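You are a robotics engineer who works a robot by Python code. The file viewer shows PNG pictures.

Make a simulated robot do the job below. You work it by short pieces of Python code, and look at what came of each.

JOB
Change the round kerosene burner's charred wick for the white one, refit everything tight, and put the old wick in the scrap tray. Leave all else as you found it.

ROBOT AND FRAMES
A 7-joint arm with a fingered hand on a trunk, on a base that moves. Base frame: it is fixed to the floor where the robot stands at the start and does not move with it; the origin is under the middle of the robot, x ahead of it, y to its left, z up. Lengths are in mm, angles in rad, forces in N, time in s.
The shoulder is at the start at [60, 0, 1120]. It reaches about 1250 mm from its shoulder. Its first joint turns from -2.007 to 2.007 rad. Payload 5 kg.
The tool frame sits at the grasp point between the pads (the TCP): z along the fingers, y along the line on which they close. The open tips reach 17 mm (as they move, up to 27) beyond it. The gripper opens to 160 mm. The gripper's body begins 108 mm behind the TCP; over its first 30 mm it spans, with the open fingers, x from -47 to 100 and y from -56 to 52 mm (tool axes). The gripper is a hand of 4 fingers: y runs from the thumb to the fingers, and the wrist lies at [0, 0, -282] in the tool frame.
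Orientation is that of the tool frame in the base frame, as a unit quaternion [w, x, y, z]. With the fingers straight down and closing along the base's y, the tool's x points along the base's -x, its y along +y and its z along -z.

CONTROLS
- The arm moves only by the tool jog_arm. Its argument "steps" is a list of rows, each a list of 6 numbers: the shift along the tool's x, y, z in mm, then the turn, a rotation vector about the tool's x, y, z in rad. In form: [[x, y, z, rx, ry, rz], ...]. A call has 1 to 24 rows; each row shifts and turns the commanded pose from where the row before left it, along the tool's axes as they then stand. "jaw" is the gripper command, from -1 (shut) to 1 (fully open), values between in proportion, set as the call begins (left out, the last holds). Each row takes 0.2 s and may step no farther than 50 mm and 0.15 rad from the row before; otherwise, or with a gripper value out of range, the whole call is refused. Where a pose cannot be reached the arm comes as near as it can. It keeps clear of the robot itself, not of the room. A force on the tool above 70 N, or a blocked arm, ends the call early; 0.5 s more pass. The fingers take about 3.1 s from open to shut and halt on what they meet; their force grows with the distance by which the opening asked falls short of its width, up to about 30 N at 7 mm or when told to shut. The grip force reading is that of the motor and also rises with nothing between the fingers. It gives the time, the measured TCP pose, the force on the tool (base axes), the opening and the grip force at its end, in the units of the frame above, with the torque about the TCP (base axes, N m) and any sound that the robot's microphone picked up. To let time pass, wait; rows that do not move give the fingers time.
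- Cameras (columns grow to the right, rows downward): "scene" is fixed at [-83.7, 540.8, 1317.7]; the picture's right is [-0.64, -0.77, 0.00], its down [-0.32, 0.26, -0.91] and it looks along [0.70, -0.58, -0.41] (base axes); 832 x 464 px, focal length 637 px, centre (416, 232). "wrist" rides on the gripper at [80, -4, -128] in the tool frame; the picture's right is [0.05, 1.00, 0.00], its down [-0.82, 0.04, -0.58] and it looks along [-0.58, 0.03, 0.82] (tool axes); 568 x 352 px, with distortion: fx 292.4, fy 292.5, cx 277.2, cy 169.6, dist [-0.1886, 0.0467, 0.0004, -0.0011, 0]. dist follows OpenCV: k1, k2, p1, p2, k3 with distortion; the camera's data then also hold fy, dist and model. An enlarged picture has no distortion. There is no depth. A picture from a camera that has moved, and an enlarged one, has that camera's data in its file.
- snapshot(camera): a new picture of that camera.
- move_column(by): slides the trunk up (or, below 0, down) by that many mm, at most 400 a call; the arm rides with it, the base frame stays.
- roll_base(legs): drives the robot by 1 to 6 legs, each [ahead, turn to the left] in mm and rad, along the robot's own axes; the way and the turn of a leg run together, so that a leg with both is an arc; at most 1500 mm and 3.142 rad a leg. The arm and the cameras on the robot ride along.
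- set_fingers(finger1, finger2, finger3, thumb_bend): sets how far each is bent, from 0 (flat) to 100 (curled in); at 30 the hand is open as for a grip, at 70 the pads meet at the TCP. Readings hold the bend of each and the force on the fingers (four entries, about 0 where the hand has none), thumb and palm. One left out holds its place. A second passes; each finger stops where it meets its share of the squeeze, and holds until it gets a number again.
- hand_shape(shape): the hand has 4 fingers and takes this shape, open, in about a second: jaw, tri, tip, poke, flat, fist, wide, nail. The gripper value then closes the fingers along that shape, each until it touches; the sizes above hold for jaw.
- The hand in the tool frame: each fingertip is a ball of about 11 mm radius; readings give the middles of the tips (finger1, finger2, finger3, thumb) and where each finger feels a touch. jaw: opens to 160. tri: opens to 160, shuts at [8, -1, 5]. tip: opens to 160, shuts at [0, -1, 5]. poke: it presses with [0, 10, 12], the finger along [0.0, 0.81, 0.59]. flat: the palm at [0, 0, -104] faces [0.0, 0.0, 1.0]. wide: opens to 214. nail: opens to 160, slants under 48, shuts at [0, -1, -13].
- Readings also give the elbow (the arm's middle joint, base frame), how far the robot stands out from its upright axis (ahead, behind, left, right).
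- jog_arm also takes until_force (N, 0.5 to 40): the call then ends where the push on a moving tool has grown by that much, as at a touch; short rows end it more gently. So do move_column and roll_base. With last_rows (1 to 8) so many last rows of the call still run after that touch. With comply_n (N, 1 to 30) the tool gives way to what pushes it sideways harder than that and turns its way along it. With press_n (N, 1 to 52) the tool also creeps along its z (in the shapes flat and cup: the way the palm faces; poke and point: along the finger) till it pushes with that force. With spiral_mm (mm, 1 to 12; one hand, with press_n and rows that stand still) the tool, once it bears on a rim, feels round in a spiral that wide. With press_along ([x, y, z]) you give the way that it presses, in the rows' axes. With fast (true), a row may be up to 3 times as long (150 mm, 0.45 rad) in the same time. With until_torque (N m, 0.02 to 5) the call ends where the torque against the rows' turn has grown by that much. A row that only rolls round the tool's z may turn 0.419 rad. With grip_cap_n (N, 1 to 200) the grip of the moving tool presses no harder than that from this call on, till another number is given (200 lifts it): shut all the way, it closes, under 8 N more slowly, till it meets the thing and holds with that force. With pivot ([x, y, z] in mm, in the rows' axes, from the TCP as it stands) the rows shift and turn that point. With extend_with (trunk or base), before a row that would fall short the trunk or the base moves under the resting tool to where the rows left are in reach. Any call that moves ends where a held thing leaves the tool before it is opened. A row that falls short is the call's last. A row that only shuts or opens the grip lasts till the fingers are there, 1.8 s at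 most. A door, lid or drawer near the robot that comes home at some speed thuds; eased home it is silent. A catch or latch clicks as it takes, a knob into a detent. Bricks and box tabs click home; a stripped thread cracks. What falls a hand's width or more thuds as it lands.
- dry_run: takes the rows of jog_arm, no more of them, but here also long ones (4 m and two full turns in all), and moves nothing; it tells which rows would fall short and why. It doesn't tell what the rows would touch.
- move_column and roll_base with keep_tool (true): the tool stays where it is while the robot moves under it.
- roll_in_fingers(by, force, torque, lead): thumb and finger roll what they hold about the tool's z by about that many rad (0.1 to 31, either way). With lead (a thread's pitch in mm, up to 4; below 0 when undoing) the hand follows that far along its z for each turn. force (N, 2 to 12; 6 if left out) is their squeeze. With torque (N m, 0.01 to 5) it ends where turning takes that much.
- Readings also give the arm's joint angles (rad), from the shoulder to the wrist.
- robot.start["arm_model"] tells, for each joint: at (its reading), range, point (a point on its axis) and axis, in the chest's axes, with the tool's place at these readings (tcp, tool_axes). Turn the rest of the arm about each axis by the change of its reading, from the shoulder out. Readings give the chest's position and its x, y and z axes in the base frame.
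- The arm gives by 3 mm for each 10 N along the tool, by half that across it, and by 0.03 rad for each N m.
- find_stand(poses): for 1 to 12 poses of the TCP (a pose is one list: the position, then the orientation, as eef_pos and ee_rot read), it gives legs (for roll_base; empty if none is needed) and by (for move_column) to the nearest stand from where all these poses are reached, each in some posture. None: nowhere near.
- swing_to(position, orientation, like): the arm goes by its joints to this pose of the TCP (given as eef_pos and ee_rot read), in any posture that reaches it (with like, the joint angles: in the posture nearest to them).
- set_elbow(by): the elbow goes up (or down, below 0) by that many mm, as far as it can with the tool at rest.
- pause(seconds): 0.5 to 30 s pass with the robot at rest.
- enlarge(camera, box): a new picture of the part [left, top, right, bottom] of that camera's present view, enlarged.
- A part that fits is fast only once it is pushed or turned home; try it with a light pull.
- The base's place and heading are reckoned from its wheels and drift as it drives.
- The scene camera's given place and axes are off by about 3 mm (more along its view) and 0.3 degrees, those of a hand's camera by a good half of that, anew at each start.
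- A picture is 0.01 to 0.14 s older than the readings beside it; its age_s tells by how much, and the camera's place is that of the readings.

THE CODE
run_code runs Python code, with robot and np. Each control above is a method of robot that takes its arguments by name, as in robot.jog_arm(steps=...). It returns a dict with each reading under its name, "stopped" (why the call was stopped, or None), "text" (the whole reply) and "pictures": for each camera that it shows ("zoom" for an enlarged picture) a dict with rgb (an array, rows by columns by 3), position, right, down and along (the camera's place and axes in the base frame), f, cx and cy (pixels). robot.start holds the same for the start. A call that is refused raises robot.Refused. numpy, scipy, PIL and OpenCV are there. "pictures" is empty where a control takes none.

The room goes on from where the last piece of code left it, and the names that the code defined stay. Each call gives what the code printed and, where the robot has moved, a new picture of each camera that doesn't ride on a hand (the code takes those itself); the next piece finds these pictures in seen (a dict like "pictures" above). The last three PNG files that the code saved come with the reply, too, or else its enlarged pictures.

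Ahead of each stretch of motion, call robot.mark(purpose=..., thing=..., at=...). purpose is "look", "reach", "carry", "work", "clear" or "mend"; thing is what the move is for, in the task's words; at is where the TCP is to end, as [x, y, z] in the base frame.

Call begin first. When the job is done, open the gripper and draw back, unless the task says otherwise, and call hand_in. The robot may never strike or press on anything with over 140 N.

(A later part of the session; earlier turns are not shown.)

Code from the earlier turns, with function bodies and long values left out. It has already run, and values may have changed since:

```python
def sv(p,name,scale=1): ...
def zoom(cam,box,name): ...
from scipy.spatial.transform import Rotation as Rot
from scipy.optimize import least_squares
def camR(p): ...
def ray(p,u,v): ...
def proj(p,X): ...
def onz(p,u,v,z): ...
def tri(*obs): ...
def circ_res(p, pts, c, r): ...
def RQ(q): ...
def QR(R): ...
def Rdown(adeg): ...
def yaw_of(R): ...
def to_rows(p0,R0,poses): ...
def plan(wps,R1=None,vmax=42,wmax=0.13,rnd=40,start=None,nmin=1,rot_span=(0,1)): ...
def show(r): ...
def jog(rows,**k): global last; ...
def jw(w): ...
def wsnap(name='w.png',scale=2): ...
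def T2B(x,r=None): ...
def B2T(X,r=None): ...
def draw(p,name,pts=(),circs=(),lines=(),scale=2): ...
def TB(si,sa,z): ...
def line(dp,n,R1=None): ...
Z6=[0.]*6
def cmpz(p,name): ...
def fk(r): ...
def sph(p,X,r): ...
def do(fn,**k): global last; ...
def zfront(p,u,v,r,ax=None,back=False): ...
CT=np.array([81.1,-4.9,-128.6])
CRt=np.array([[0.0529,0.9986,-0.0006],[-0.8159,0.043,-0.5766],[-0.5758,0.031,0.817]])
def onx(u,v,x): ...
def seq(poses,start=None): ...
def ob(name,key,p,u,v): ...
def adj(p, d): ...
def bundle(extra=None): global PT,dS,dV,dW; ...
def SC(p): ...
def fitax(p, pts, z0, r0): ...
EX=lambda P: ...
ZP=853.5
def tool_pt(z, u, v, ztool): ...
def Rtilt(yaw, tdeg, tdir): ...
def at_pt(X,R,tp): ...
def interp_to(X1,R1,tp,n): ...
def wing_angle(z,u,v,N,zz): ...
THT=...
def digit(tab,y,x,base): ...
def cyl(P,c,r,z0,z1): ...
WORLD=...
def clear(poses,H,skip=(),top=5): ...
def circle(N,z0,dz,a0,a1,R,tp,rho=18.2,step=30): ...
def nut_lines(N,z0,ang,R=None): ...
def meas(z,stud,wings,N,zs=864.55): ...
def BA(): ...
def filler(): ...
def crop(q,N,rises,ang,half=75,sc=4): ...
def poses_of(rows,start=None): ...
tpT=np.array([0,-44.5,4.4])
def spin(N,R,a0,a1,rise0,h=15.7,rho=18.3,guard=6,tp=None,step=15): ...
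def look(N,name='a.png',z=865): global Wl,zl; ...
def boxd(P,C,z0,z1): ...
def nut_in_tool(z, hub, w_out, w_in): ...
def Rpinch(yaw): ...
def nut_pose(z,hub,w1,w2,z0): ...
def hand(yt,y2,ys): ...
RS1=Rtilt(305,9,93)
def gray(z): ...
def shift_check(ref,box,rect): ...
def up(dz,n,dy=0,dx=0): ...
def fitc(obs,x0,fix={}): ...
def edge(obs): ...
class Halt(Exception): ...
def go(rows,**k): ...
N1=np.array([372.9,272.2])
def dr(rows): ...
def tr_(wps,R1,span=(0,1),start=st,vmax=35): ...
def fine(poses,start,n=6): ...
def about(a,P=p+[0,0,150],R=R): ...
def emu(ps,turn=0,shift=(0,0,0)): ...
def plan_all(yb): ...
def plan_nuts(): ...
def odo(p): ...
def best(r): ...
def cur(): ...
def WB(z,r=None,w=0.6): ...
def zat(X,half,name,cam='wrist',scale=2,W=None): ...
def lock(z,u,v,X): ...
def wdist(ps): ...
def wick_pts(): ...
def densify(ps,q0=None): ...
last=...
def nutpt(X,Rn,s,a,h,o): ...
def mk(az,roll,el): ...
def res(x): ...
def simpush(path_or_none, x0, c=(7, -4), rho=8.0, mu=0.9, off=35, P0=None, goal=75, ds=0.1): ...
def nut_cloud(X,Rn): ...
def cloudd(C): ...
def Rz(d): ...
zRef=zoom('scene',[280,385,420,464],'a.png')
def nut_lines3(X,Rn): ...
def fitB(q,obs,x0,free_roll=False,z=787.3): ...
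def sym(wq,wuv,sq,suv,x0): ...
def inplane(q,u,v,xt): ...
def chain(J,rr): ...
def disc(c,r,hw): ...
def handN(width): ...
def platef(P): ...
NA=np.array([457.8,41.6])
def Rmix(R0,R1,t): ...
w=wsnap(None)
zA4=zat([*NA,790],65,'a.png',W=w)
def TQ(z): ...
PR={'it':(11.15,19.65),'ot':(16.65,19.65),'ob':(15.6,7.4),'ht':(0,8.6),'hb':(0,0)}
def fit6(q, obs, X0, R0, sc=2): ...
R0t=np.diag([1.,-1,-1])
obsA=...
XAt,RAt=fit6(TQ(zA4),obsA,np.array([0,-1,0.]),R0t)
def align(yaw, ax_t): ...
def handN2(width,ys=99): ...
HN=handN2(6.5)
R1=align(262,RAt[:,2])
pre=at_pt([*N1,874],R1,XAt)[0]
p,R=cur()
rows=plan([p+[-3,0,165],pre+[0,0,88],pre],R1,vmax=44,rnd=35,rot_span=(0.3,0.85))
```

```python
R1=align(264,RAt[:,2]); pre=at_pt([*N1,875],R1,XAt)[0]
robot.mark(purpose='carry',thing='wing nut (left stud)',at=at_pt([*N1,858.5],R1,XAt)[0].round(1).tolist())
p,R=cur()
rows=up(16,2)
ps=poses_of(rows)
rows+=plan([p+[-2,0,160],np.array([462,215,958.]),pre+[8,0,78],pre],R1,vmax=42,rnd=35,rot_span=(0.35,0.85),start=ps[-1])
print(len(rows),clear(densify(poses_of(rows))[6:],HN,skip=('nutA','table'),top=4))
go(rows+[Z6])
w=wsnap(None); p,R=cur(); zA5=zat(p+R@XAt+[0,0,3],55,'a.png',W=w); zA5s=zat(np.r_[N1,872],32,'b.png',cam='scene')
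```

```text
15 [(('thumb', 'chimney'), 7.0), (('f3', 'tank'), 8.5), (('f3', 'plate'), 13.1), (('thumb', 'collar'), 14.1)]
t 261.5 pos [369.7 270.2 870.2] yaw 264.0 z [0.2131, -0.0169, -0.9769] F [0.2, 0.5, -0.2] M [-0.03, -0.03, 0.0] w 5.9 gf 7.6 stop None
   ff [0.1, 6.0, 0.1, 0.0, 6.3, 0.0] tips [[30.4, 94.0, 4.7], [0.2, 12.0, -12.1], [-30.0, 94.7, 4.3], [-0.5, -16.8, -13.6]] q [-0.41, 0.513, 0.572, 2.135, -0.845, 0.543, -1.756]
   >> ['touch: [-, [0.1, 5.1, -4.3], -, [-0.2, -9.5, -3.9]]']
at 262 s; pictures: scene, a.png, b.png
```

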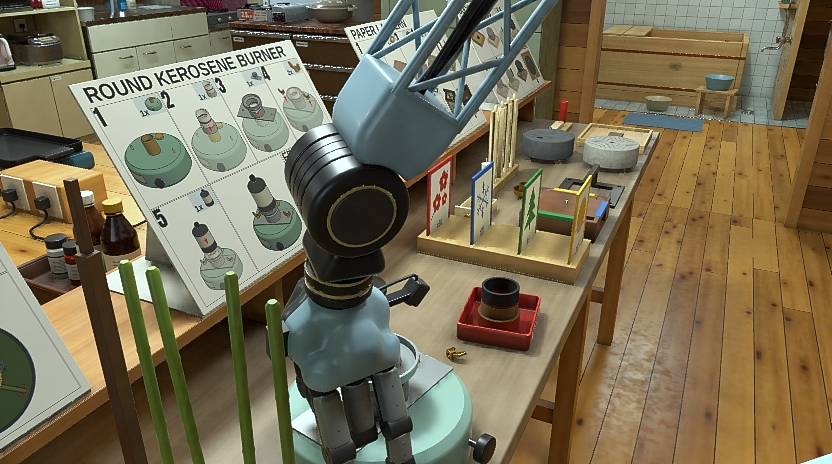

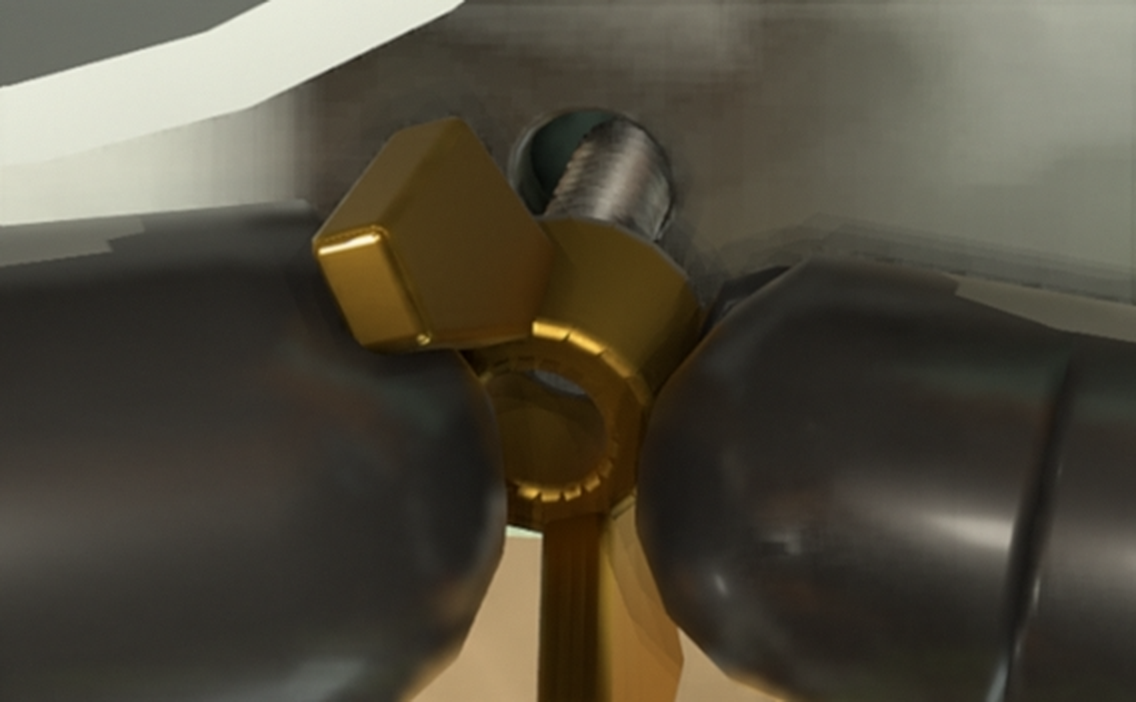

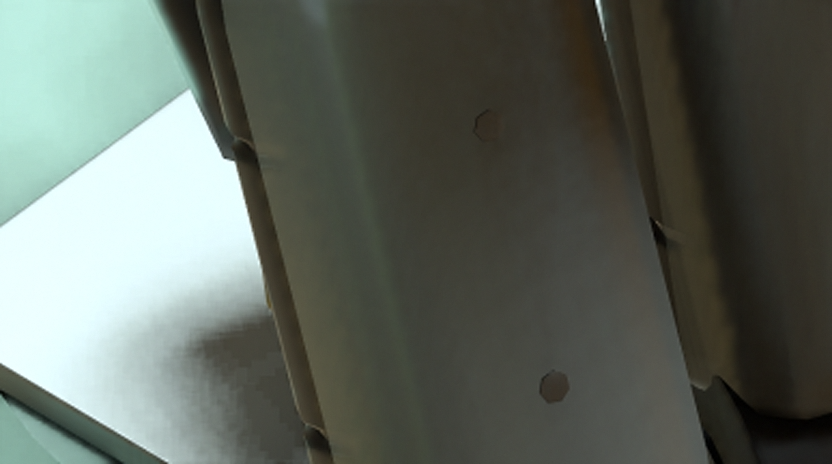

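```python
p,R=cur(); print(p,pre)
obsA=[(1,'ot',1,(313,243)),(1,'ot',-1,(384,224)),(1,'it',-1,(431,343)),(1,'it',1,(364,353)),(1,'ob',1,(393,130)),(1,'ob',-1,(461,115)),(-1,'ob',-1,(683,657)),(0,'ht',0,(542,427))]
XAt2,RAt2=fit6(TQ(zA5),obsA,XAt,RAt)
S=SC(zRef); hs=onz(S,286,280.5,853.5); ss=onz(S,286,232.5,864.55); print('scene hole,stud',hs,ss,ss-hs)
def tool2world(z):
    q=TQ(z); p,R=cur(); q=dict(q); q['position']=p+R@np.array(q['position']); q['right'],q['down'],q['along']=[R@np.array(q[k]) for k in ('right','down','along')]; return q
q=tool2world(zA5)
hole=np.array([(508,175),(520,140),(548,117),(588,108),(630,118),(662,150),(677,195),(668,228),(520,208)],float)/2
hf,rs=fitc([(q,hole)],[*N1,853.5,4.5],{2:853.5}); print(hf,rs)
st=hf[:2]+(ss-hs)[:2]
nb=p+R@XAt2; print('stud',st,'nut base',nb,'axis',R@RAt2[:,2])
L=[np.array([[*(st+3*np.array([np.cos(a),np.sin(a)])),z] for a in np.linspace(0,6.283,30)]) for z in (850,853.5,858,864.5)]
draw(q,'b.png',lines=nut_lines3(nb,R@RAt2)+L,circs=[hf])
```

```text
[370.62 271.83 868.89] [371.34 273.97 873.68]
base [ 2.1  -2.31 -1.49] axis [-0.007, -0.184, -0.983] wing [0.922, -0.381, 0.065] res [-1, 1, 1, 3, 2, -5, -3, 1, 0, 1, 1, 0, 1, 3, -1, -5]
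scene hole,stud [374.51 272.9  853.5 ] [373.88 272.57 864.55] [-0.62 -0.33 11.05]
[375.48 270.82 853.5    4.69] [ 1.1  0.1 -0.6 -0.1  0.8 -0.6 -0.1  0.3 -0.9]
stud [374.85 270.49] nut base [372.34 269.53 870.83] axis [-0.03  0.01  1.  ]
at 262 s; pictures: b.png
```

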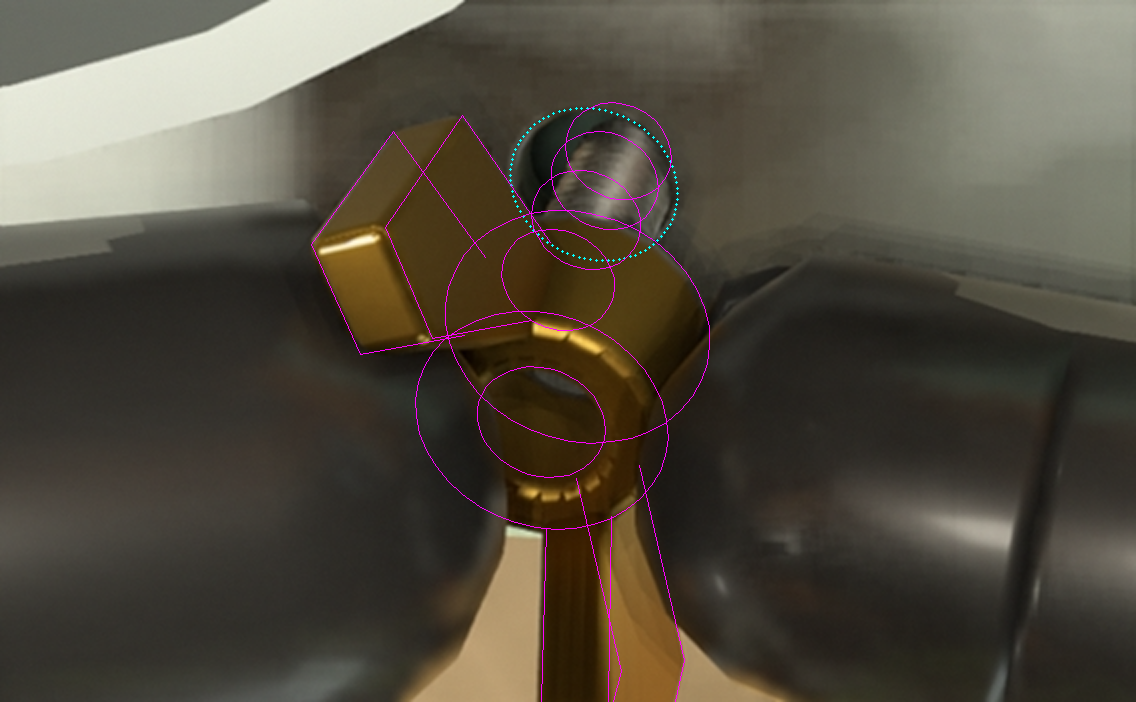

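```python
p,R=cur(); nb=p+R@XAt2
a=R@RAt2[:,2]; c=np.cross(a,[0,0,1.]); Rn=Rot.from_rotvec(c).as_matrix()@R
tx=nb[:2]+[1.9,1.3]
zs_=[869.5,867.5,866,865,864,863,862,861,860,859.2]
jog(seq([at_pt([*tx,z],Rn,XAt2) for z in zs_]),until_force=1.8)
p,R=cur(); print('nut base',p+R@XAt2)
w=wsnap(None); zA6=zat(p+R@XAt2+[0,0,3],55,'a.png',W=w)
```

```text
t 262.9 pos [372.4 273.5 865.8] yaw 263.5 z [0.1884, -0.0109, -0.982] F [0.0, 0.8, 0.8] M [-0.04, 0.0, 0.05] w 5.9 gf 8.5 stop stopped in row 4: the force on the tool changed by as much as was asked; the commanded pose now lies on the row's line, as far along as the tool got
   ff [0.0, 6.2, 0.0, 0.0, 6.8, 0.0] tips [[30.4, 94.0, 4.7], [0.2, 12.0, -12.1], [-30.0, 94.7, 4.3], [-0.5, -16.8, -13.6]] q [-0.396, 0.536, 0.588, 2.115, -0.819, 0.555, -1.78]
   >> ['touch: [-, [-0.4, 4.1, -4.8], -, [-0.2, -8.4, -3.7]]', "stopped in row 4: the force on the tool changed by as much as was asked; the commanded pose now lies on the row's line, as far along as the tool got"]
nut base [374.65 273.59 865.96]
at 263 s; pictures: scene, a.png
```

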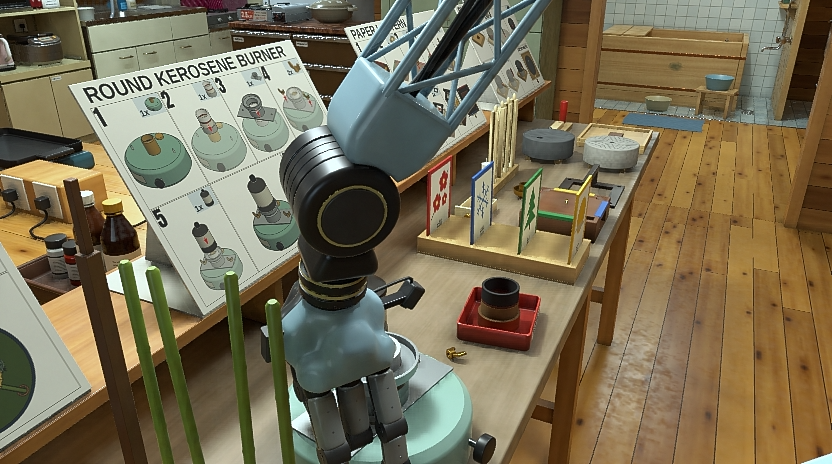

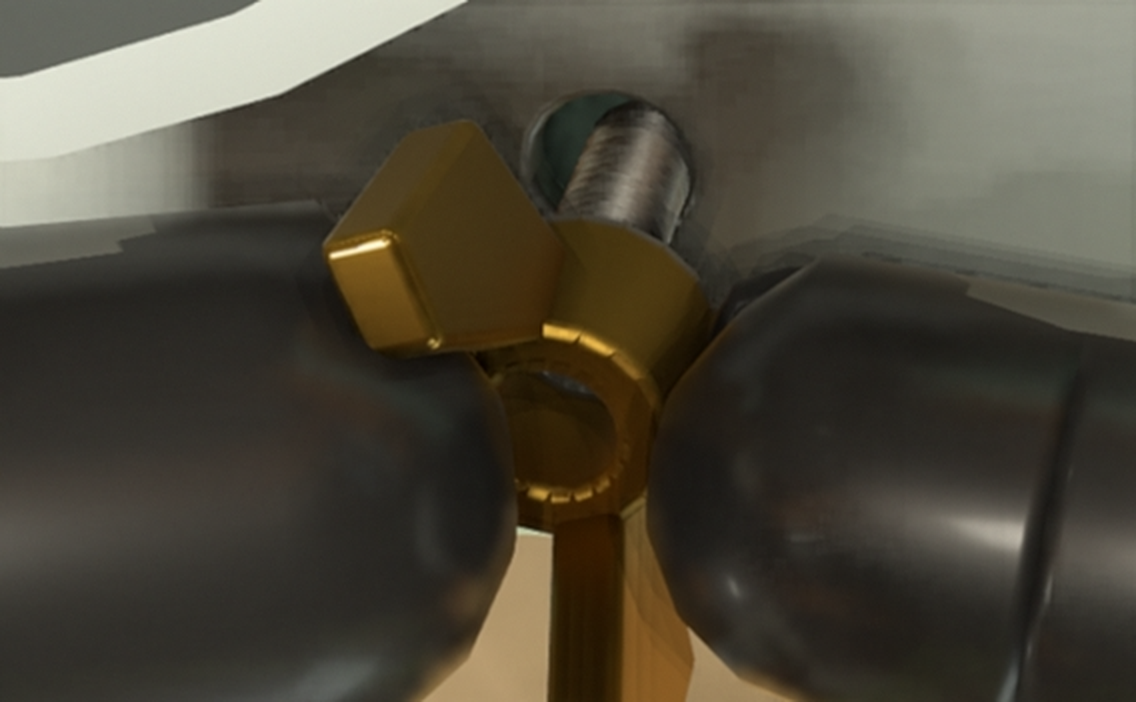

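```python
obsA=[(1,'ot',1,(323,246)),(1,'ot',-1,(394,228)),(1,'it',-1,(441,347)),(1,'it',1,(374,357)),(1,'ob',1,(403,134)),(1,'ob',-1,(471,119)),(-1,'ob',-1,(694,660)),(0,'ht',0,(552,430))]
XAt3,RAt3=fit6(TQ(zA6),obsA,XAt,RAt)
q=tool2world(zA6); p,R=cur(); nb=p+R@XAt3
hole=np.array([(523,158),(535,123),(563,100),(603,91),(645,101),(678,133),(693,178),(686,208),(535,195)],float)/2
for zz in (852.5,853.5,854.5,855.5):
    hf,rs=fitc([(q,hole)],[*N1,zz,4.5],{2:zz}); print(hf,rs,'stud-nut',hf[:2]+[-1.2,-0.25]-nb[:2])
hf,rs=fitc([(q,hole)],[*N1,853.5,4.5],{2:853.5}); st=hf[:2]+[-1.2,-0.25]
L=[np.array([[*(st+3*np.array([np.cos(a),np.sin(a)])),z] for a in np.linspace(0,6.283,30)]) for z in (850,853.5,858,864.5)]
draw(q,'b.png',lines=nut_lines3(nb,R@RAt3)+L,circs=[hf]); print(nb,R@RAt3[:,2])
print(zA5['position'],zA6['position'])
```

```text
base [ 1.92 -2.31 -1.48] axis [-0.006, -0.184, -0.983] wing [0.921, -0.383, 0.066] res [-1, 2, 1, 3, 2, -5, -3, 1, 0, 1, 1, 0, 0, 3, -1, -4]
[376.15 271.83 852.5    4.57] [ 0.6  0.1 -0.4  0.   0.6 -0.7 -0.1  0.4 -0.7] stud-nut [ 0.27 -2.19]
[375.92 271.29 853.5    4.53] [ 0.6  0.1 -0.4  0.   0.6 -0.7 -0.1  0.4 -0.7] stud-nut [ 0.04 -2.73]
[375.69 270.75 854.5    4.5 ] [ 0.6  0.1 -0.4  0.   0.6 -0.7 -0.1  0.4 -0.7] stud-nut [-0.19 -3.27]
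[375.45 270.21 855.5    4.47] [ 0.6  0.1 -0.4  0.   0.6 -0.7 -0.1  0.4 -0.7] stud-nut [-0.42 -3.81]
[374.68 273.77 865.95] [-0.01 -0.    1.  ]
[338.7 190.8 996. ] [343.2 193.4 991.4]
at 263 s; pictures: b.png
```

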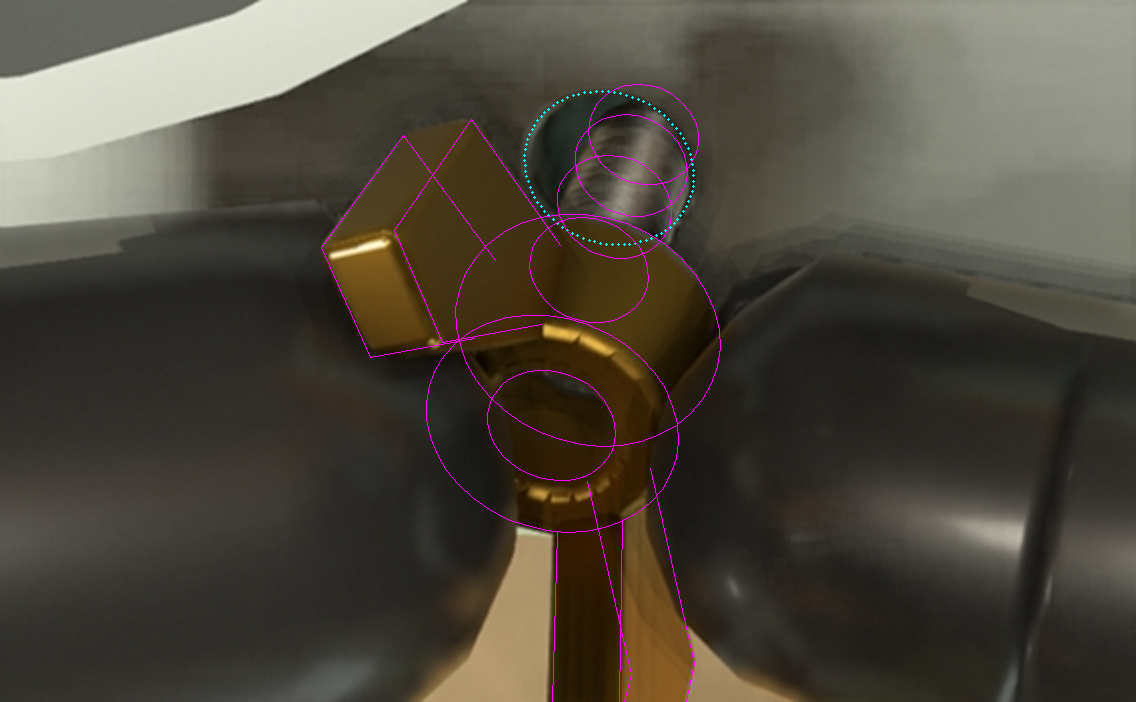

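```python
p,R=cur(); nb=p+R@XAt3
tx=nb[:2]+[-0.1,-2.9]
ps=[at_pt([*(nb[:2]*0.6+tx*0.4),866.6],R,XAt3),at_pt([*tx,866.6],R,XAt3)]
jog(seq(ps+[at_pt([*tx,z],R,XAt3) for z in (866.2,865.4,864.6,863.8,863,862,861,860.2,859.6)]),until_force=1.8)
p,R=cur(); print('nut base',p+R@XAt3)
w=wsnap(None); zA7=zat(p+R@XAt3+[0,0,3],55,'a.png',W=w)
```

```text
t 265.8 pos [372.1 270.6 858.3] yaw 263.5 z [0.1897, -0.0123, -0.9818] F [-1.0, 0.2, 0.0] M [-0.02, 0.01, 0.03] w 4.8 gf 7.9 stop stopped in row 11: the force on the tool changed by as much as was asked; the commanded pose now lies on the row's line, as far along as the tool got
   ff [0.1, 7.1, 0.1, 0.0, 7.0, 0.1] tips [[30.4, 94.0, 4.7], [0.2, 12.0, -12.1], [-30.0, 94.7, 4.3], [-0.3, -15.8, -14.4]] q [-0.401, 0.541, 0.574, 2.122, -0.834, 0.541, -1.768]
   >> ['touch: [-, [0.8, 4.5, -4.2], -, [-0.2, -7.7, -3.3]]', "stopped in row 11: the force on the tool changed by as much as was asked; the commanded pose now lies on the row's line, as far along as the tool got"]
nut base [374.61 270.09 859.52]
at 266 s; pictures: scene, a.png
```

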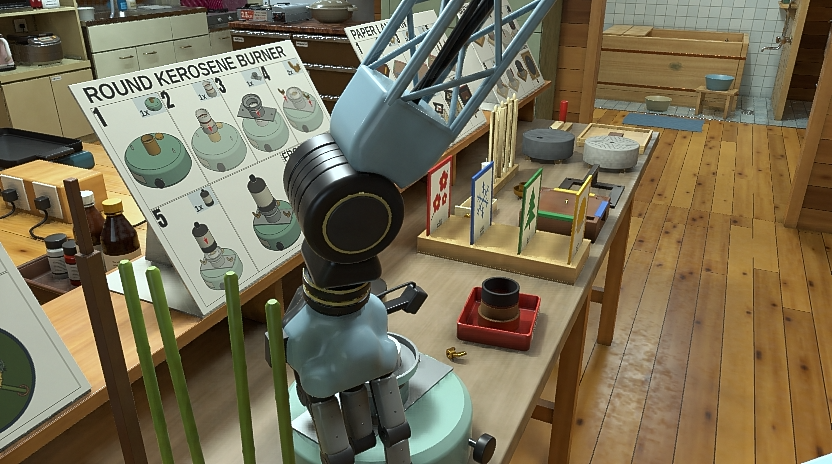

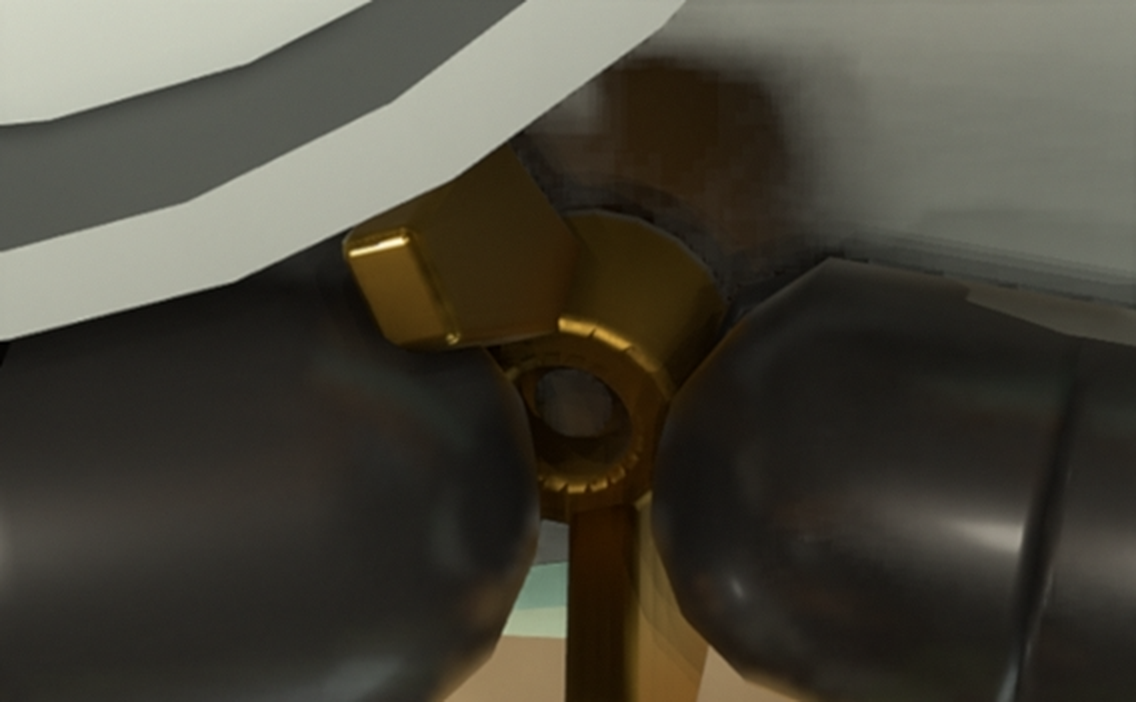

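```python
def handT(yt=-44.5,y2=42,ys=122):
    H=hand(yt,y2,ys)
    v=[np.interp(yt,THT[:,0],THT[:,k]) for k in range(6)]
    j=(0,v[2],v[3]); k=(0,v[4],v[5])
    H['thumb']=np.vstack([chain([(0,v[0],v[1]),j,k,(0,-42,-110)],[11.5,12,13.5,15]),disc(k,14.4,12.5),disc(j,13.5,12.5),[[0,yt-4,18,1]]])
    return H
HT=handT()
N1=np.array([374.4,271.0])
print(R@RAt3[:,0],np.degrees(np.arctan2(*(R@RAt3[:,0])[1::-1]))%360)
for Rs,nm in ((RS1,'RS1'),(Rtilt(305,12,93),'12'),(Rtilt(295,12,93),'295/12'),(Rtilt(315,12,93),'315/12'),(Rtilt(305,12,103),'305/12/103')):
    for z in (874.7,870.7):
        ps=circle(N1,z,0,0,-360,Rs,tpT,rho=18.3,step=15)
        print(nm,z,clear(ps,HT,skip=('nutA',),top=5))
```

```text
[ 0.28 -0.96 -0.  ] 286.530881637588
RS1 874.7 [(('thumb', 'collar'), 0.5), (('thumb', 'plate'), 6.4), (('thumb', 'tank'), 8.9), (('thumb', 'neck'), 9.9), (('thumb', 'newwick'), 15.5)]
RS1 870.7 [(('thumb', 'collar'), 1.4), (('thumb', 'plate'), 2.4), (('thumb', 'tank'), 4.9), (('thumb', 'neck'), 9.9), (('f2', 'tank'), 13.7)]
12 874.7 [(('thumb', 'collar'), 1.7), (('thumb', 'plate'), 6.5), (('thumb', 'tank'), 9.0), (('thumb', 'neck'), 9.9), (('thumb', 'newwick'), 15.5)]
12 870.7 [(('thumb', 'plate'), 2.5), (('thumb', 'collar'), 2.6), (('thumb', 'tank'), 5.0), (('thumb', 'neck'), 9.9), (('thumb', 'newwick'), 15.4)]
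295/12 874.7 [(('thumb', 'collar'), 1.4), (('thumb', 'plate'), 6.6), (('thumb', 'tank'), 9.1), (('thumb', 'neck'), 9.9), (('body', 'sticks'), 12.0)]
295/12 870.7 [(('thumb', 'collar'), 2.3), (('thumb', 'plate'), 2.6), (('thumb', 'tank'), 5.1), (('body', 'sticks'), 9.5), (('thumb', 'neck'), 9.9)]
315/12 874.7 [(('thumb', 'collar'), 2.4), (('f2', 'collar'), 3.3), (('thumb', 'plate'), 6.3), (('thumb', 'tank'), 8.8), (('thumb', 'neck'), 9.9)]
315/12 870.7 [(('thumb', 'plate'), 2.3), (('thumb', 'collar'), 3.2), (('f2', 'collar'), 4.7), (('thumb', 'tank'), 4.8), (('thumb', 'neck'), 9.9)]
305/12/103 874.7 [(('thumb', 'collar'), 1.7), (('thumb', 'plate'), 6.6), (('thumb', 'tank'), 9.1), (('thumb', 'neck'), 9.9), (('thumb', 'newwick'), 15.5)]
305/12/103 870.7 [(('thumb', 'collar'), 2.5), (('thumb', 'plate'), 2.6), (('thumb', 'tank'), 5.1), (('thumb', 'neck'), 9.9), (('f2', 'tank'), 13.3)]
at 266 s; pictures: none, as the robot has not moved
```

```python
def circle2(N,z0,a0,a1,R,tp,rho=18.3,step=15,inner=283,cut=1.6,pitch=1.0):
    n=int(np.ceil(abs(a1-a0)/step)); A=np.linspace(a0,a1,n+1); out=[]
    for a in A:
        r=rho-cut*max(0,np.cos(np.radians(a-inner)))**2
        out.append(at_pt([N[0]+r*np.cos(np.radians(a)),N[1]+r*np.sin(np.radians(a)),z0+pitch*(a-a0)/360.],R,tp))
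    return out
p,R=cur()
for yaw in (300,308,316):
  for tl in (12,15,18):
    for td in (90,110):
        Rs=Rtilt(yaw,tl,td); ps=circle2(N1,874.7,0,-360,Rs,tpT,step=20,pitch=0)+circle2(N1,871,0,-360,Rs,tpT,step=20,pitch=0)
        print(yaw,tl,td,clear(ps,HT,skip=('nutA','plate','table','tank','neck','nutB','tray','cards','oldwick','shelf','sheet'),top=3))
```

```text
300 12 90 [(('thumb', 'collar'), 2.9), (('body', 'sticks'), 14.2), (('thumb', 'newwick'), 17.0)]
300 12 110 [(('thumb', 'collar'), 3.0), (('body', 'sticks'), 10.3), (('thumb', 'newwick'), 17.0)]
300 15 90 [(('body', 'sticks'), 2.4), (('thumb', 'collar'), 3.7), (('thumb', 'newwick'), 17.0)]
300 15 110 [(('body', 'sticks'), -3.0), (('thumb', 'collar'), 3.7), (('thumb', 'newwick'), 17.0)]
300 18 90 [(('body', 'sticks'), -8.5), (('thumb', 'collar'), 4.5), (('thumb', 'newwick'), 17.0)]
300 18 110 [(('body', 'sticks'), -15.6), (('thumb', 'collar'), 4.5), (('thumb', 'newwick'), 17.0)]
308 12 90 [(('thumb', 'collar'), 3.3), (('f2', 'collar'), 12.2), (('thumb', 'newwick'), 17.0)]
308 12 110 [(('thumb', 'collar'), 3.3), (('f2', 'collar'), 14.7), (('body', 'sticks'), 15.7)]
308 15 90 [(('thumb', 'collar'), 4.2), (('body', 'sticks'), 7.8), (('f2', 'collar'), 11.4)]
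308 15 110 [(('body', 'sticks'), 2.2), (('thumb', 'collar'), 4.0), (('f2', 'collar'), 14.3)]
308 18 90 [(('body', 'sticks'), -3.2), (('thumb', 'collar'), 5.0), (('f2', 'collar'), 10.6)]
308 18 110 [(('body', 'sticks'), -10.8), (('thumb', 'collar'), 4.9), (('f2', 'collar'), 13.9)]
316 12 90 [(('f2', 'collar'), 2.0), (('thumb', 'collar'), 3.9), (('thumb', 'newwick'), 17.0)]
316 12 110 [(('thumb', 'collar'), 3.9), (('f2', 'collar'), 4.3), (('f2', 'newwick'), 17.0)]
316 15 90 [(('f2', 'collar'), 1.1), (('thumb', 'collar'), 4.9), (('body', 'sticks'), 13.3)]
316 15 110 [(('f2', 'collar'), 3.8), (('thumb', 'collar'), 4.7), (('body', 'sticks'), 7.2)]
316 18 90 [(('f2', 'collar'), 0.4), (('body', 'sticks'), 2.2), (('thumb', 'collar'), 5.7)]
316 18 110 [(('body', 'sticks'), -6.0), (('f2', 'collar'), 3.5), (('thumb', 'collar'), 5.5)]
at 266 s; pictures: none, as the robot has not moved
```

```python
RS1=Rtilt(308,12,95)
p,R=cur()
st1=at_pt([N1[0]+21*np.cos(np.radians(15)),N1[1]+21*np.sin(np.radians(15)),902],RS1,tpT)[0]
print(dr(plan([p+[0,0,26],st1],RS1,rot_span=(0.2,1))+[[0,0,25,0,0,0]]))
robot.mark(purpose='clear',thing='wing nut (left stud)',at=(p+[0,0,26]).round(1).tolist())
jog(up(0.8,1)+[Z6],jaw=jw(20))
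assert last['grip_width']>15
w=wsnap(None); zA8=zat(np.r_[N1,862],55,'a.png',W=w)
```

```text
every row is in reach
t 267.7 pos [371.8 270.5 858.5] yaw 263.5 z [0.1884, -0.0109, -0.982] F [0.2, 0.4, 0.0] M [0.02, 0.0, -0.01] w 20.0 gf 0.0 stop None
   ff [0.0, 0.0, 0.0, 0.0, 0.0, 0.1] tips [[29.6, 123.9, -14.3], [0.4, 19.8, -13.0], [-30.1, 123.8, -15.3], [-0.2, -22.1, -13.2]] q [-0.401, 0.541, 0.576, 2.122, -0.833, 0.541, -1.77]
at 268 s; pictures: scene, a.png
```

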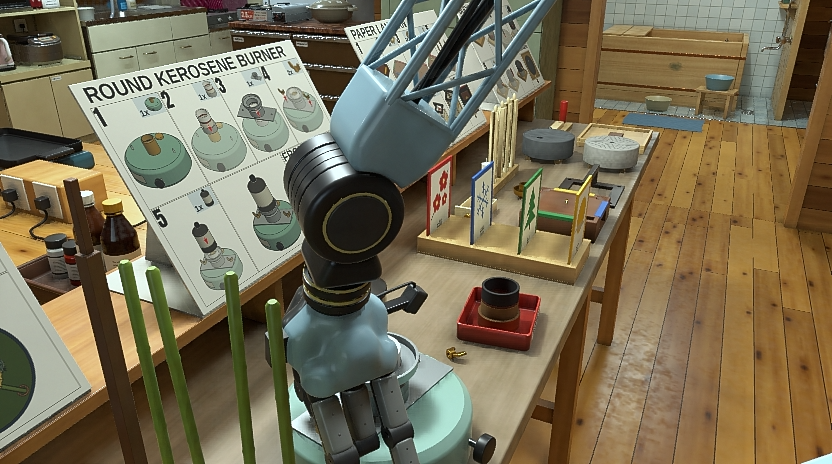

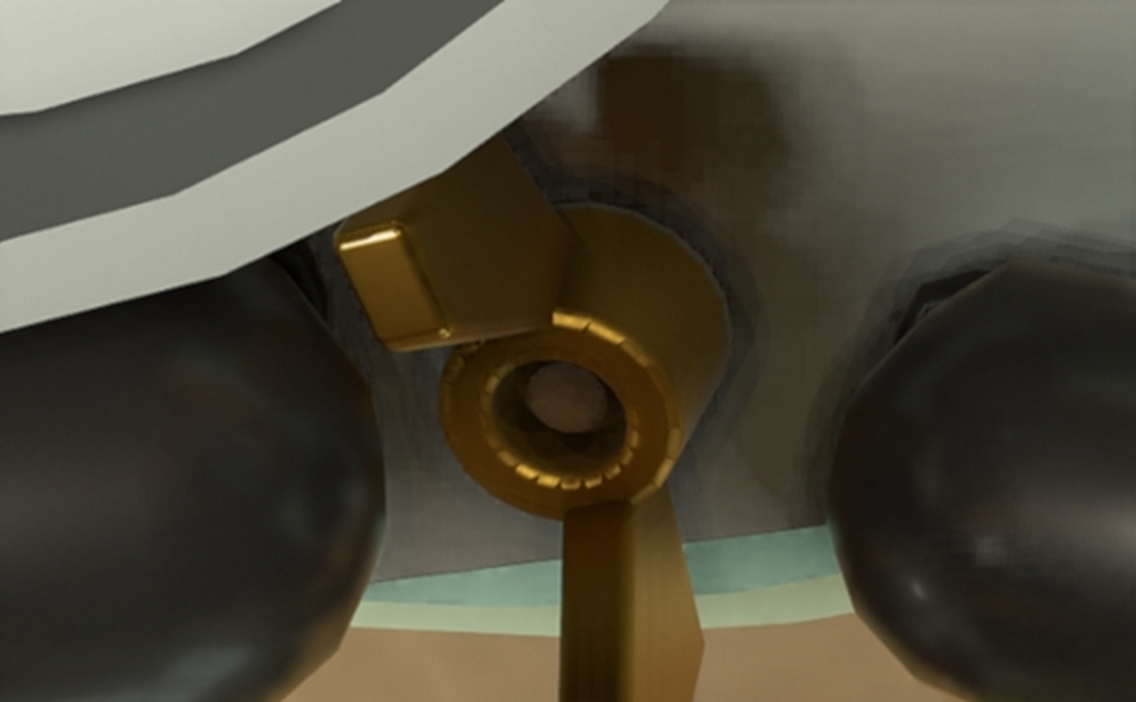

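```python
WORLD['nutA']=cloudd(nut_cloud(np.r_[N1,858],Rz(286.5)))
p,R=cur()
rows=up(13,1); ps=poses_of(rows)
rows+=plan([p+[-3,0,38],st1],RS1,vmax=20,wmax=0.14,rnd=15,rot_span=(0.1,1),start=ps[-1])
ps=poses_of(rows); print(len(rows),clear(ps[:3],handN(30),top=3),clear(ps[2:],HT,top=3))
robot.mark(purpose='reach',thing='wing nut (left stud)',at=(st1-[0,0,27]).round(1).tolist())
go(rows+[Z6],jaw=jw(64))
w=wsnap(None); zA9=zat(np.r_[N1,868],60,'a.png',W=w); zA9s=zat(np.r_[N1,868],32,'b.png',cam='scene')
```

```text
10 [(('thumb', 'nutA'), 11.4), (('f2', 'nutA'), 12.8), (('thumb', 'collar'), 13.2)] [(('f2', 'plate'), 0.7), (('f2', 'tank'), 3.2), (('f2', 'collar'), 10.2)]
t 270.4 pos [359.1 247.8 912.9] yaw 308.4 z [0.0151, -0.209, -0.9778] F [-0.2, 0.2, 0.1] M [0.03, 0.01, 0.0] w 63.5 gf 0.2 stop None
   ff [0.1, 0.0, 0.0, 0.0, 0.0, 0.1] tips [[29.9, 124.5, -15.1], [0.3, 41.8, -0.5], [-29.9, 125.3, -14.3], [0.4, -45.3, -2.0]] q [-0.236, 0.613, 0.846, 1.977, -0.75, 1.016, -2.642]
at 270 s; pictures: scene, a.png, b.png
```

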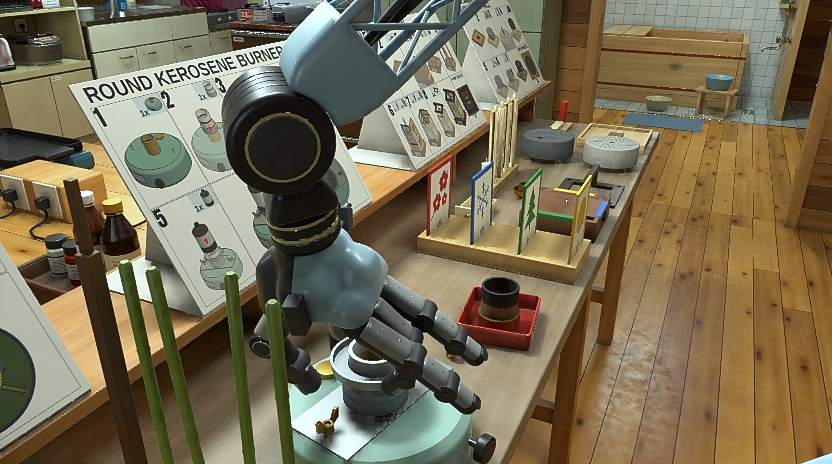

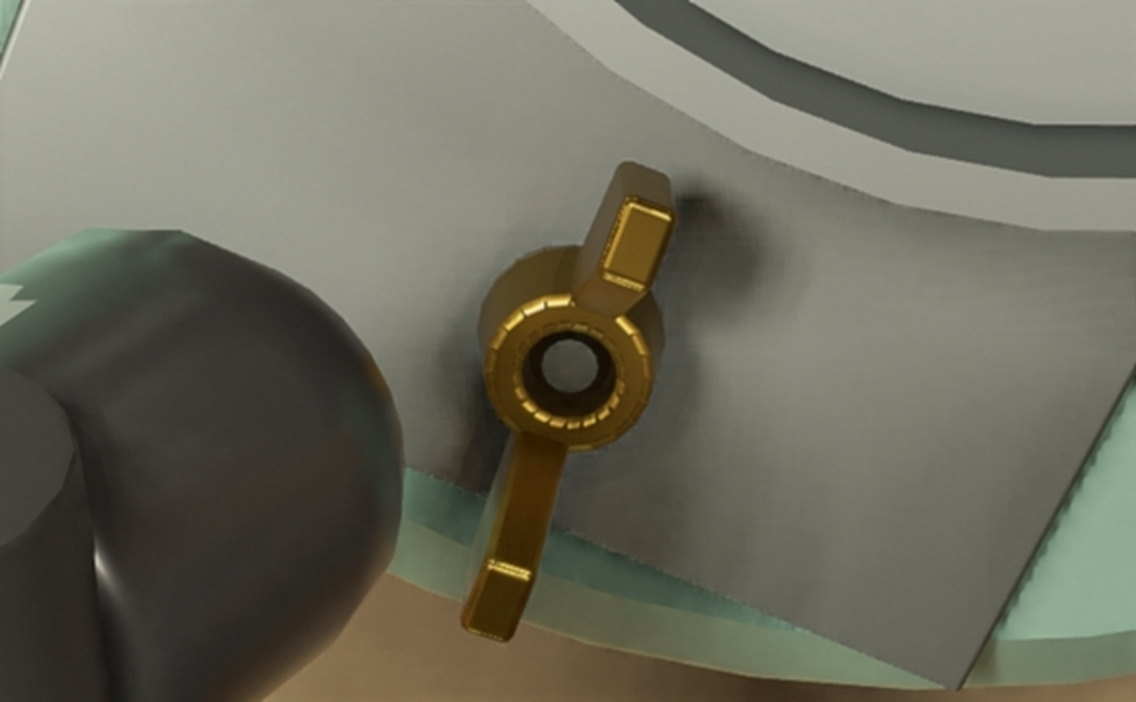

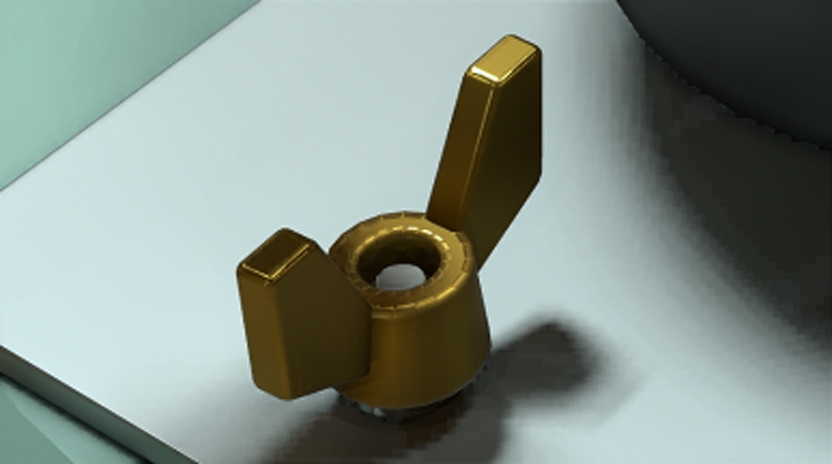

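```python
for yt,y2 in ((-52,49),(-58,55)):
  for yaw,tl,td in ((308,12,95),(314,12,95),(314,14,95)):
    Rs=Rtilt(yaw,tl,td); tp=np.array([0,yt,4.]); ps=circle2(N1,874.7,0,-360,Rs,tp,step=20,pitch=0)+circle2(N1,871,0,-360,Rs,tp,step=20,pitch=0)
    print(yt,yaw,tl,clear(ps,handT(yt,y2),skip=('nutA','plate','table','tank','neck','nutB','tray','cards','oldwick','shelf','sheet'),top=3))
def meas_s(zs,w1,w2,Ns):
    # wing-top centres in a scene zoom -> wing angle and rise
    S=SC(zs)
    def f(x):
        d=np.array([np.cos(x[0]),np.sin(x[0]),0])*13.85; c=np.r_[Ns,ZP+19.7+x[1]]
        return np.concatenate([proj(S,c+s*d)[0]-np.array(w) for s,w in zip((1,-1),(w1,w2)) if w is not None])
    b=min((least_squares(f,[a,0.]) for a in (0.5,2,3.5,5)),key=lambda s:s.cost); return round(np.degrees(b.x[0])%360,1),round(b.x[1],2),np.round(b.fun,1)
N1s=ss[:2].copy()
print(meas_s(zA9s,(505,57),(274,252),N1s))
q=WB(zA9); print('stud',onz(q,569/2,365/2,864.55), 'hub',onz(q,570/2,374/2,866.1))
p,R=cur(); print(p+R@[0.4,-45.3,-2])
```

```text
-52 308 12 [(('thumb', 'collar'), 2.6), (('thumb', 'newwick'), 16.9), (('body', 'sticks'), 20.1)]
-52 314 12 [(('thumb', 'collar'), 2.8), (('f2', 'collar'), 12.8), (('thumb', 'newwick'), 16.9)]
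-52 314 14 [(('thumb', 'collar'), 3.6), (('f2', 'collar'), 12.1), (('body', 'sticks'), 16.2)]
-58 308 12 [(('thumb', 'collar'), 2.0), (('thumb', 'newwick'), 16.9), (('body', 'sticks'), 22.2)]
-58 314 12 [(('thumb', 'collar'), 2.1), (('thumb', 'newwick'), 16.9), (('f2', 'collar'), 20.2)]
-58 314 14 [(('thumb', 'collar'), 2.9), (('thumb', 'newwick'), 16.9), (('body', 'sticks'), 18.6)]
(np.float64(286.0), np.float64(4.02), array([ 0.8,  0.8,  1.6, -0.9]))
stud [374.41 272.8  864.55] hub [374.25 272.84 866.1 ]
[395.81 277.53 908.53]
at 270 s; pictures: none, as the robot has not moved
```

```python
N1=np.array([374.3,272.6]); RS1=Rtilt(314,14,95)
def thp(N,a,rho,z): return np.array([N[0]+rho*np.cos(np.radians(a)),N[1]+rho*np.sin(np.radians(a)),z])
tp=np.array([0,-55,2.5])
go(interp_to(thp(N1,12,20,898),RS1,tp,3)+[Z6],jaw=jw(84))
tpS=np.array(last['fingertips'][3]); print(tpS)
w=wsnap('w.png')
```

```text
t 272.0 pos [353.3 237.7 909.2] yaw 314.8 z [0.0141, -0.241, -0.9704] F [0.6, 0.3, 0.1] M [-0.03, -0.03, -0.01] w 83.2 gf 0.0 stop None
   ff [0.0, 0.0, 0.0, 0.0, 0.0, 0.0] tips [[29.9, 124.5, -15.1], [-0.3, 52.3, 6.5], [-29.9, 125.3, -14.3], [0.8, -54.9, 4.5]] q [-0.232, 0.618, 0.855, 1.993, -0.78, 1.037, -2.717]
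[  0.8 -54.9   4.5]
at 272 s; pictures: scene, w.png
```

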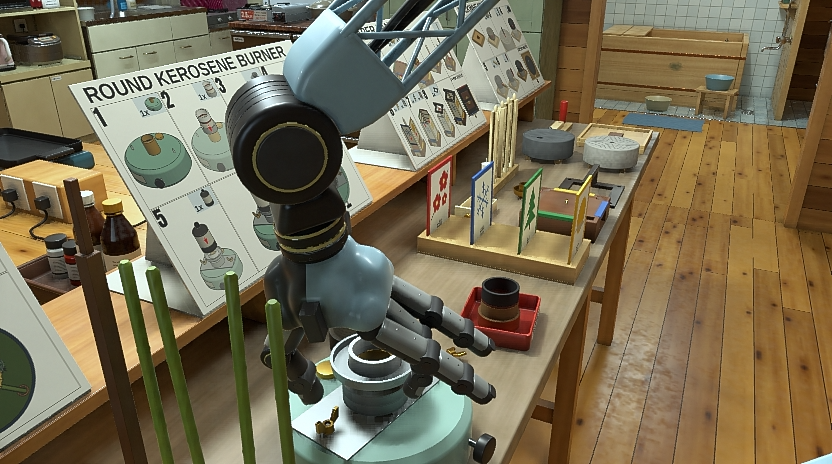

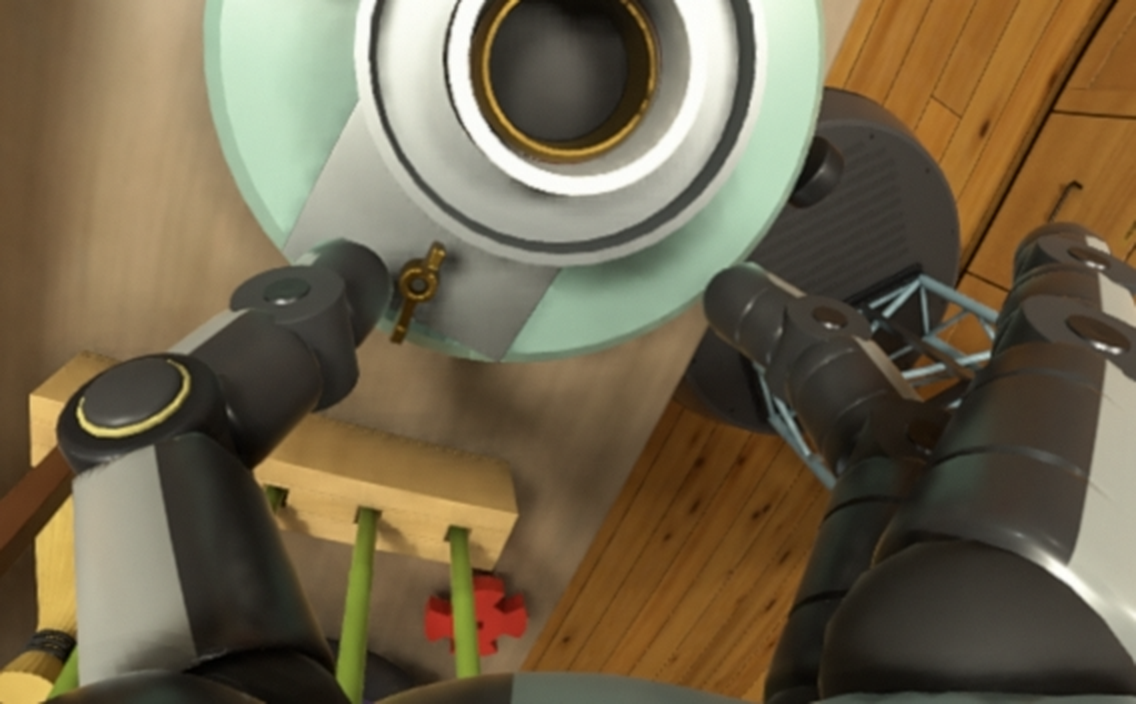

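```python
tpS=np.array([0.2,-54.9,4.3]); HS=handT(-55,52)
def crank(N,Rs,a0,a1,z0,inner,guard=5,tp=None,step=15,pre=[]):
    tp=tpS if tp is None else tp
    ps=list(pre)+circle2(N,z0,a0,a1,Rs,tp,inner=inner,step=step)[(0 if pre else 1):]
    jog(seq(ps),until_force=guard)
    p,R=cur(); d=p+R@tp-np.r_[N,ZP]; print('thumb',d,'angle %.0f rho %.1f'%(np.degrees(np.arctan2(d[1],d[0]))%360,np.hypot(*d[:2])))
robot.mark(purpose='work',thing='wing nut (left stud)',at=at_pt(thp(N1,12,18.3,871),RS1,tpS)[0].round(1).tolist())
pre=[at_pt(thp(N1,12,r,z),RS1,tpS) for r,z in ((19.5,892),(19,886),(18.6,881),(18.3,877))]
crank(N1,RS1,12,-258,874.0,283,pre=pre)
w=wsnap(None); za=zat(np.r_[N1,868],60,'a.png',W=w); zb=zat(np.r_[N1,868],32,'b.png',cam='scene')
```

```text
t 277.1 pos [329.8 252.6 887.5] yaw 314.9 z [0.0258, -0.2395, -0.9706] F [-2.1, 1.4, 0.6] M [0.02, -0.02, 0.11] w 87.7 gf 0.1 stop None
   ff [0.1, 0.0, 0.0, 0.0, 2.2, 0.0] tips [[29.9, 124.5, -15.1], [-0.3, 52.3, 6.5], [-29.9, 125.3, -14.3], [-0.2, -58.0, 4.7]] q [-0.281, 0.63, 0.836, 2.042, -0.815, 0.99, -2.634]
   >> ['touch: [-, -, -, [10.8, -60.3, 6.9]]']
thumb [-3.96 17.67 19.71] angle 103 rho 18.1
at 277 s; pictures: scene, a.png, b.png
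```

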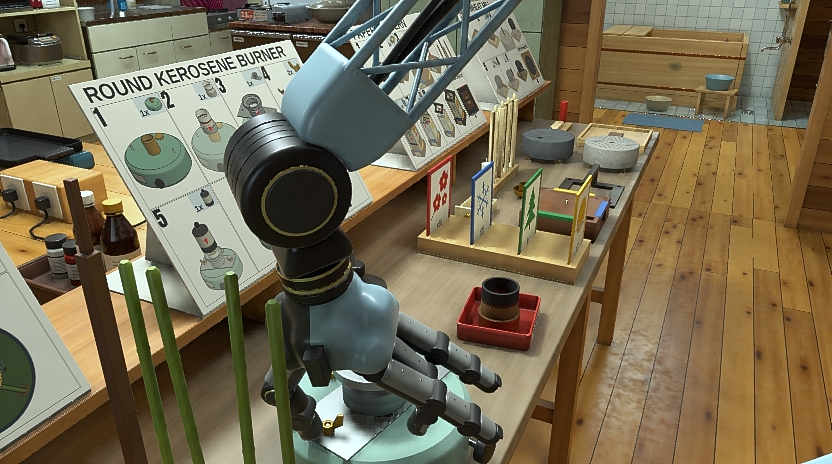

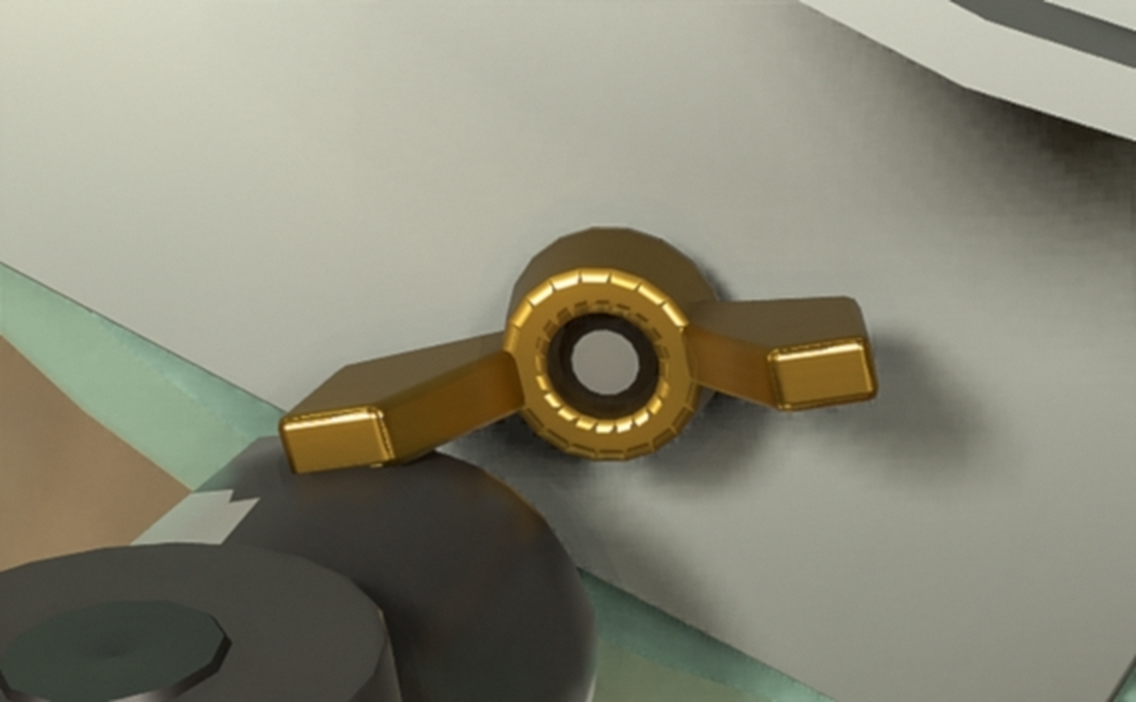

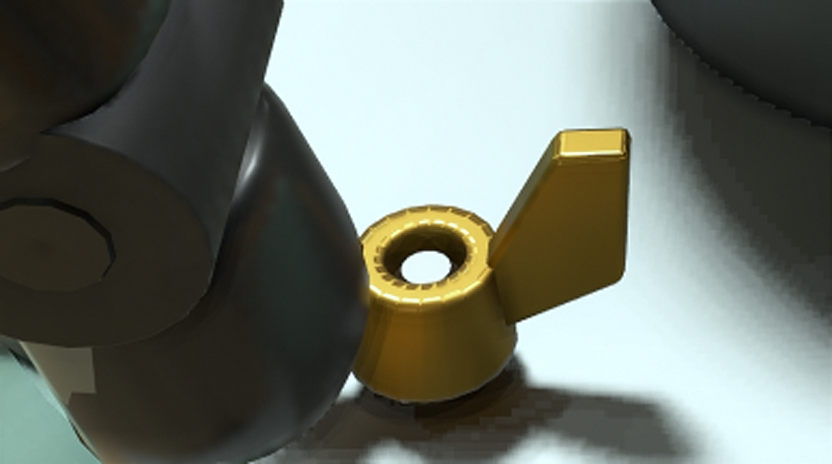

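```python
print(meas_s(zb,(592,142),None,N1s), zb['cx'],zb['cy'],zA9s['cx'],zA9s['cy'])
print('stud',onz(SC(zb),427,267,864.55),onz(SC(zA9s),400,279,864.55),N1s)
print('hub top', [onz(SC(zb),427,254,z)[:2].round(2).tolist() for z in (866.1,865.5,865)])
print(shift_check(zRef,[280,385,420,464],(360,405,470,462)))
q=WB(za); print('stud',onz(q,605/2,362/2,864.55))
```

```text
(np.float64(246.8), np.float64(0.43), array([-0.,  0.])) 1563.1 -2216.9 1537.3 -2204.0
stud [373.72 272.7  864.55] [373.87 272.71 864.55] [373.88 272.57]
hub top [[373.44, 272.77], [374.05, 272.42], [374.56, 272.13]]
(0, 0, 1.0)
stud [374.14 272.88 864.55]
at 277 s; pictures: 584_zoom.png
```

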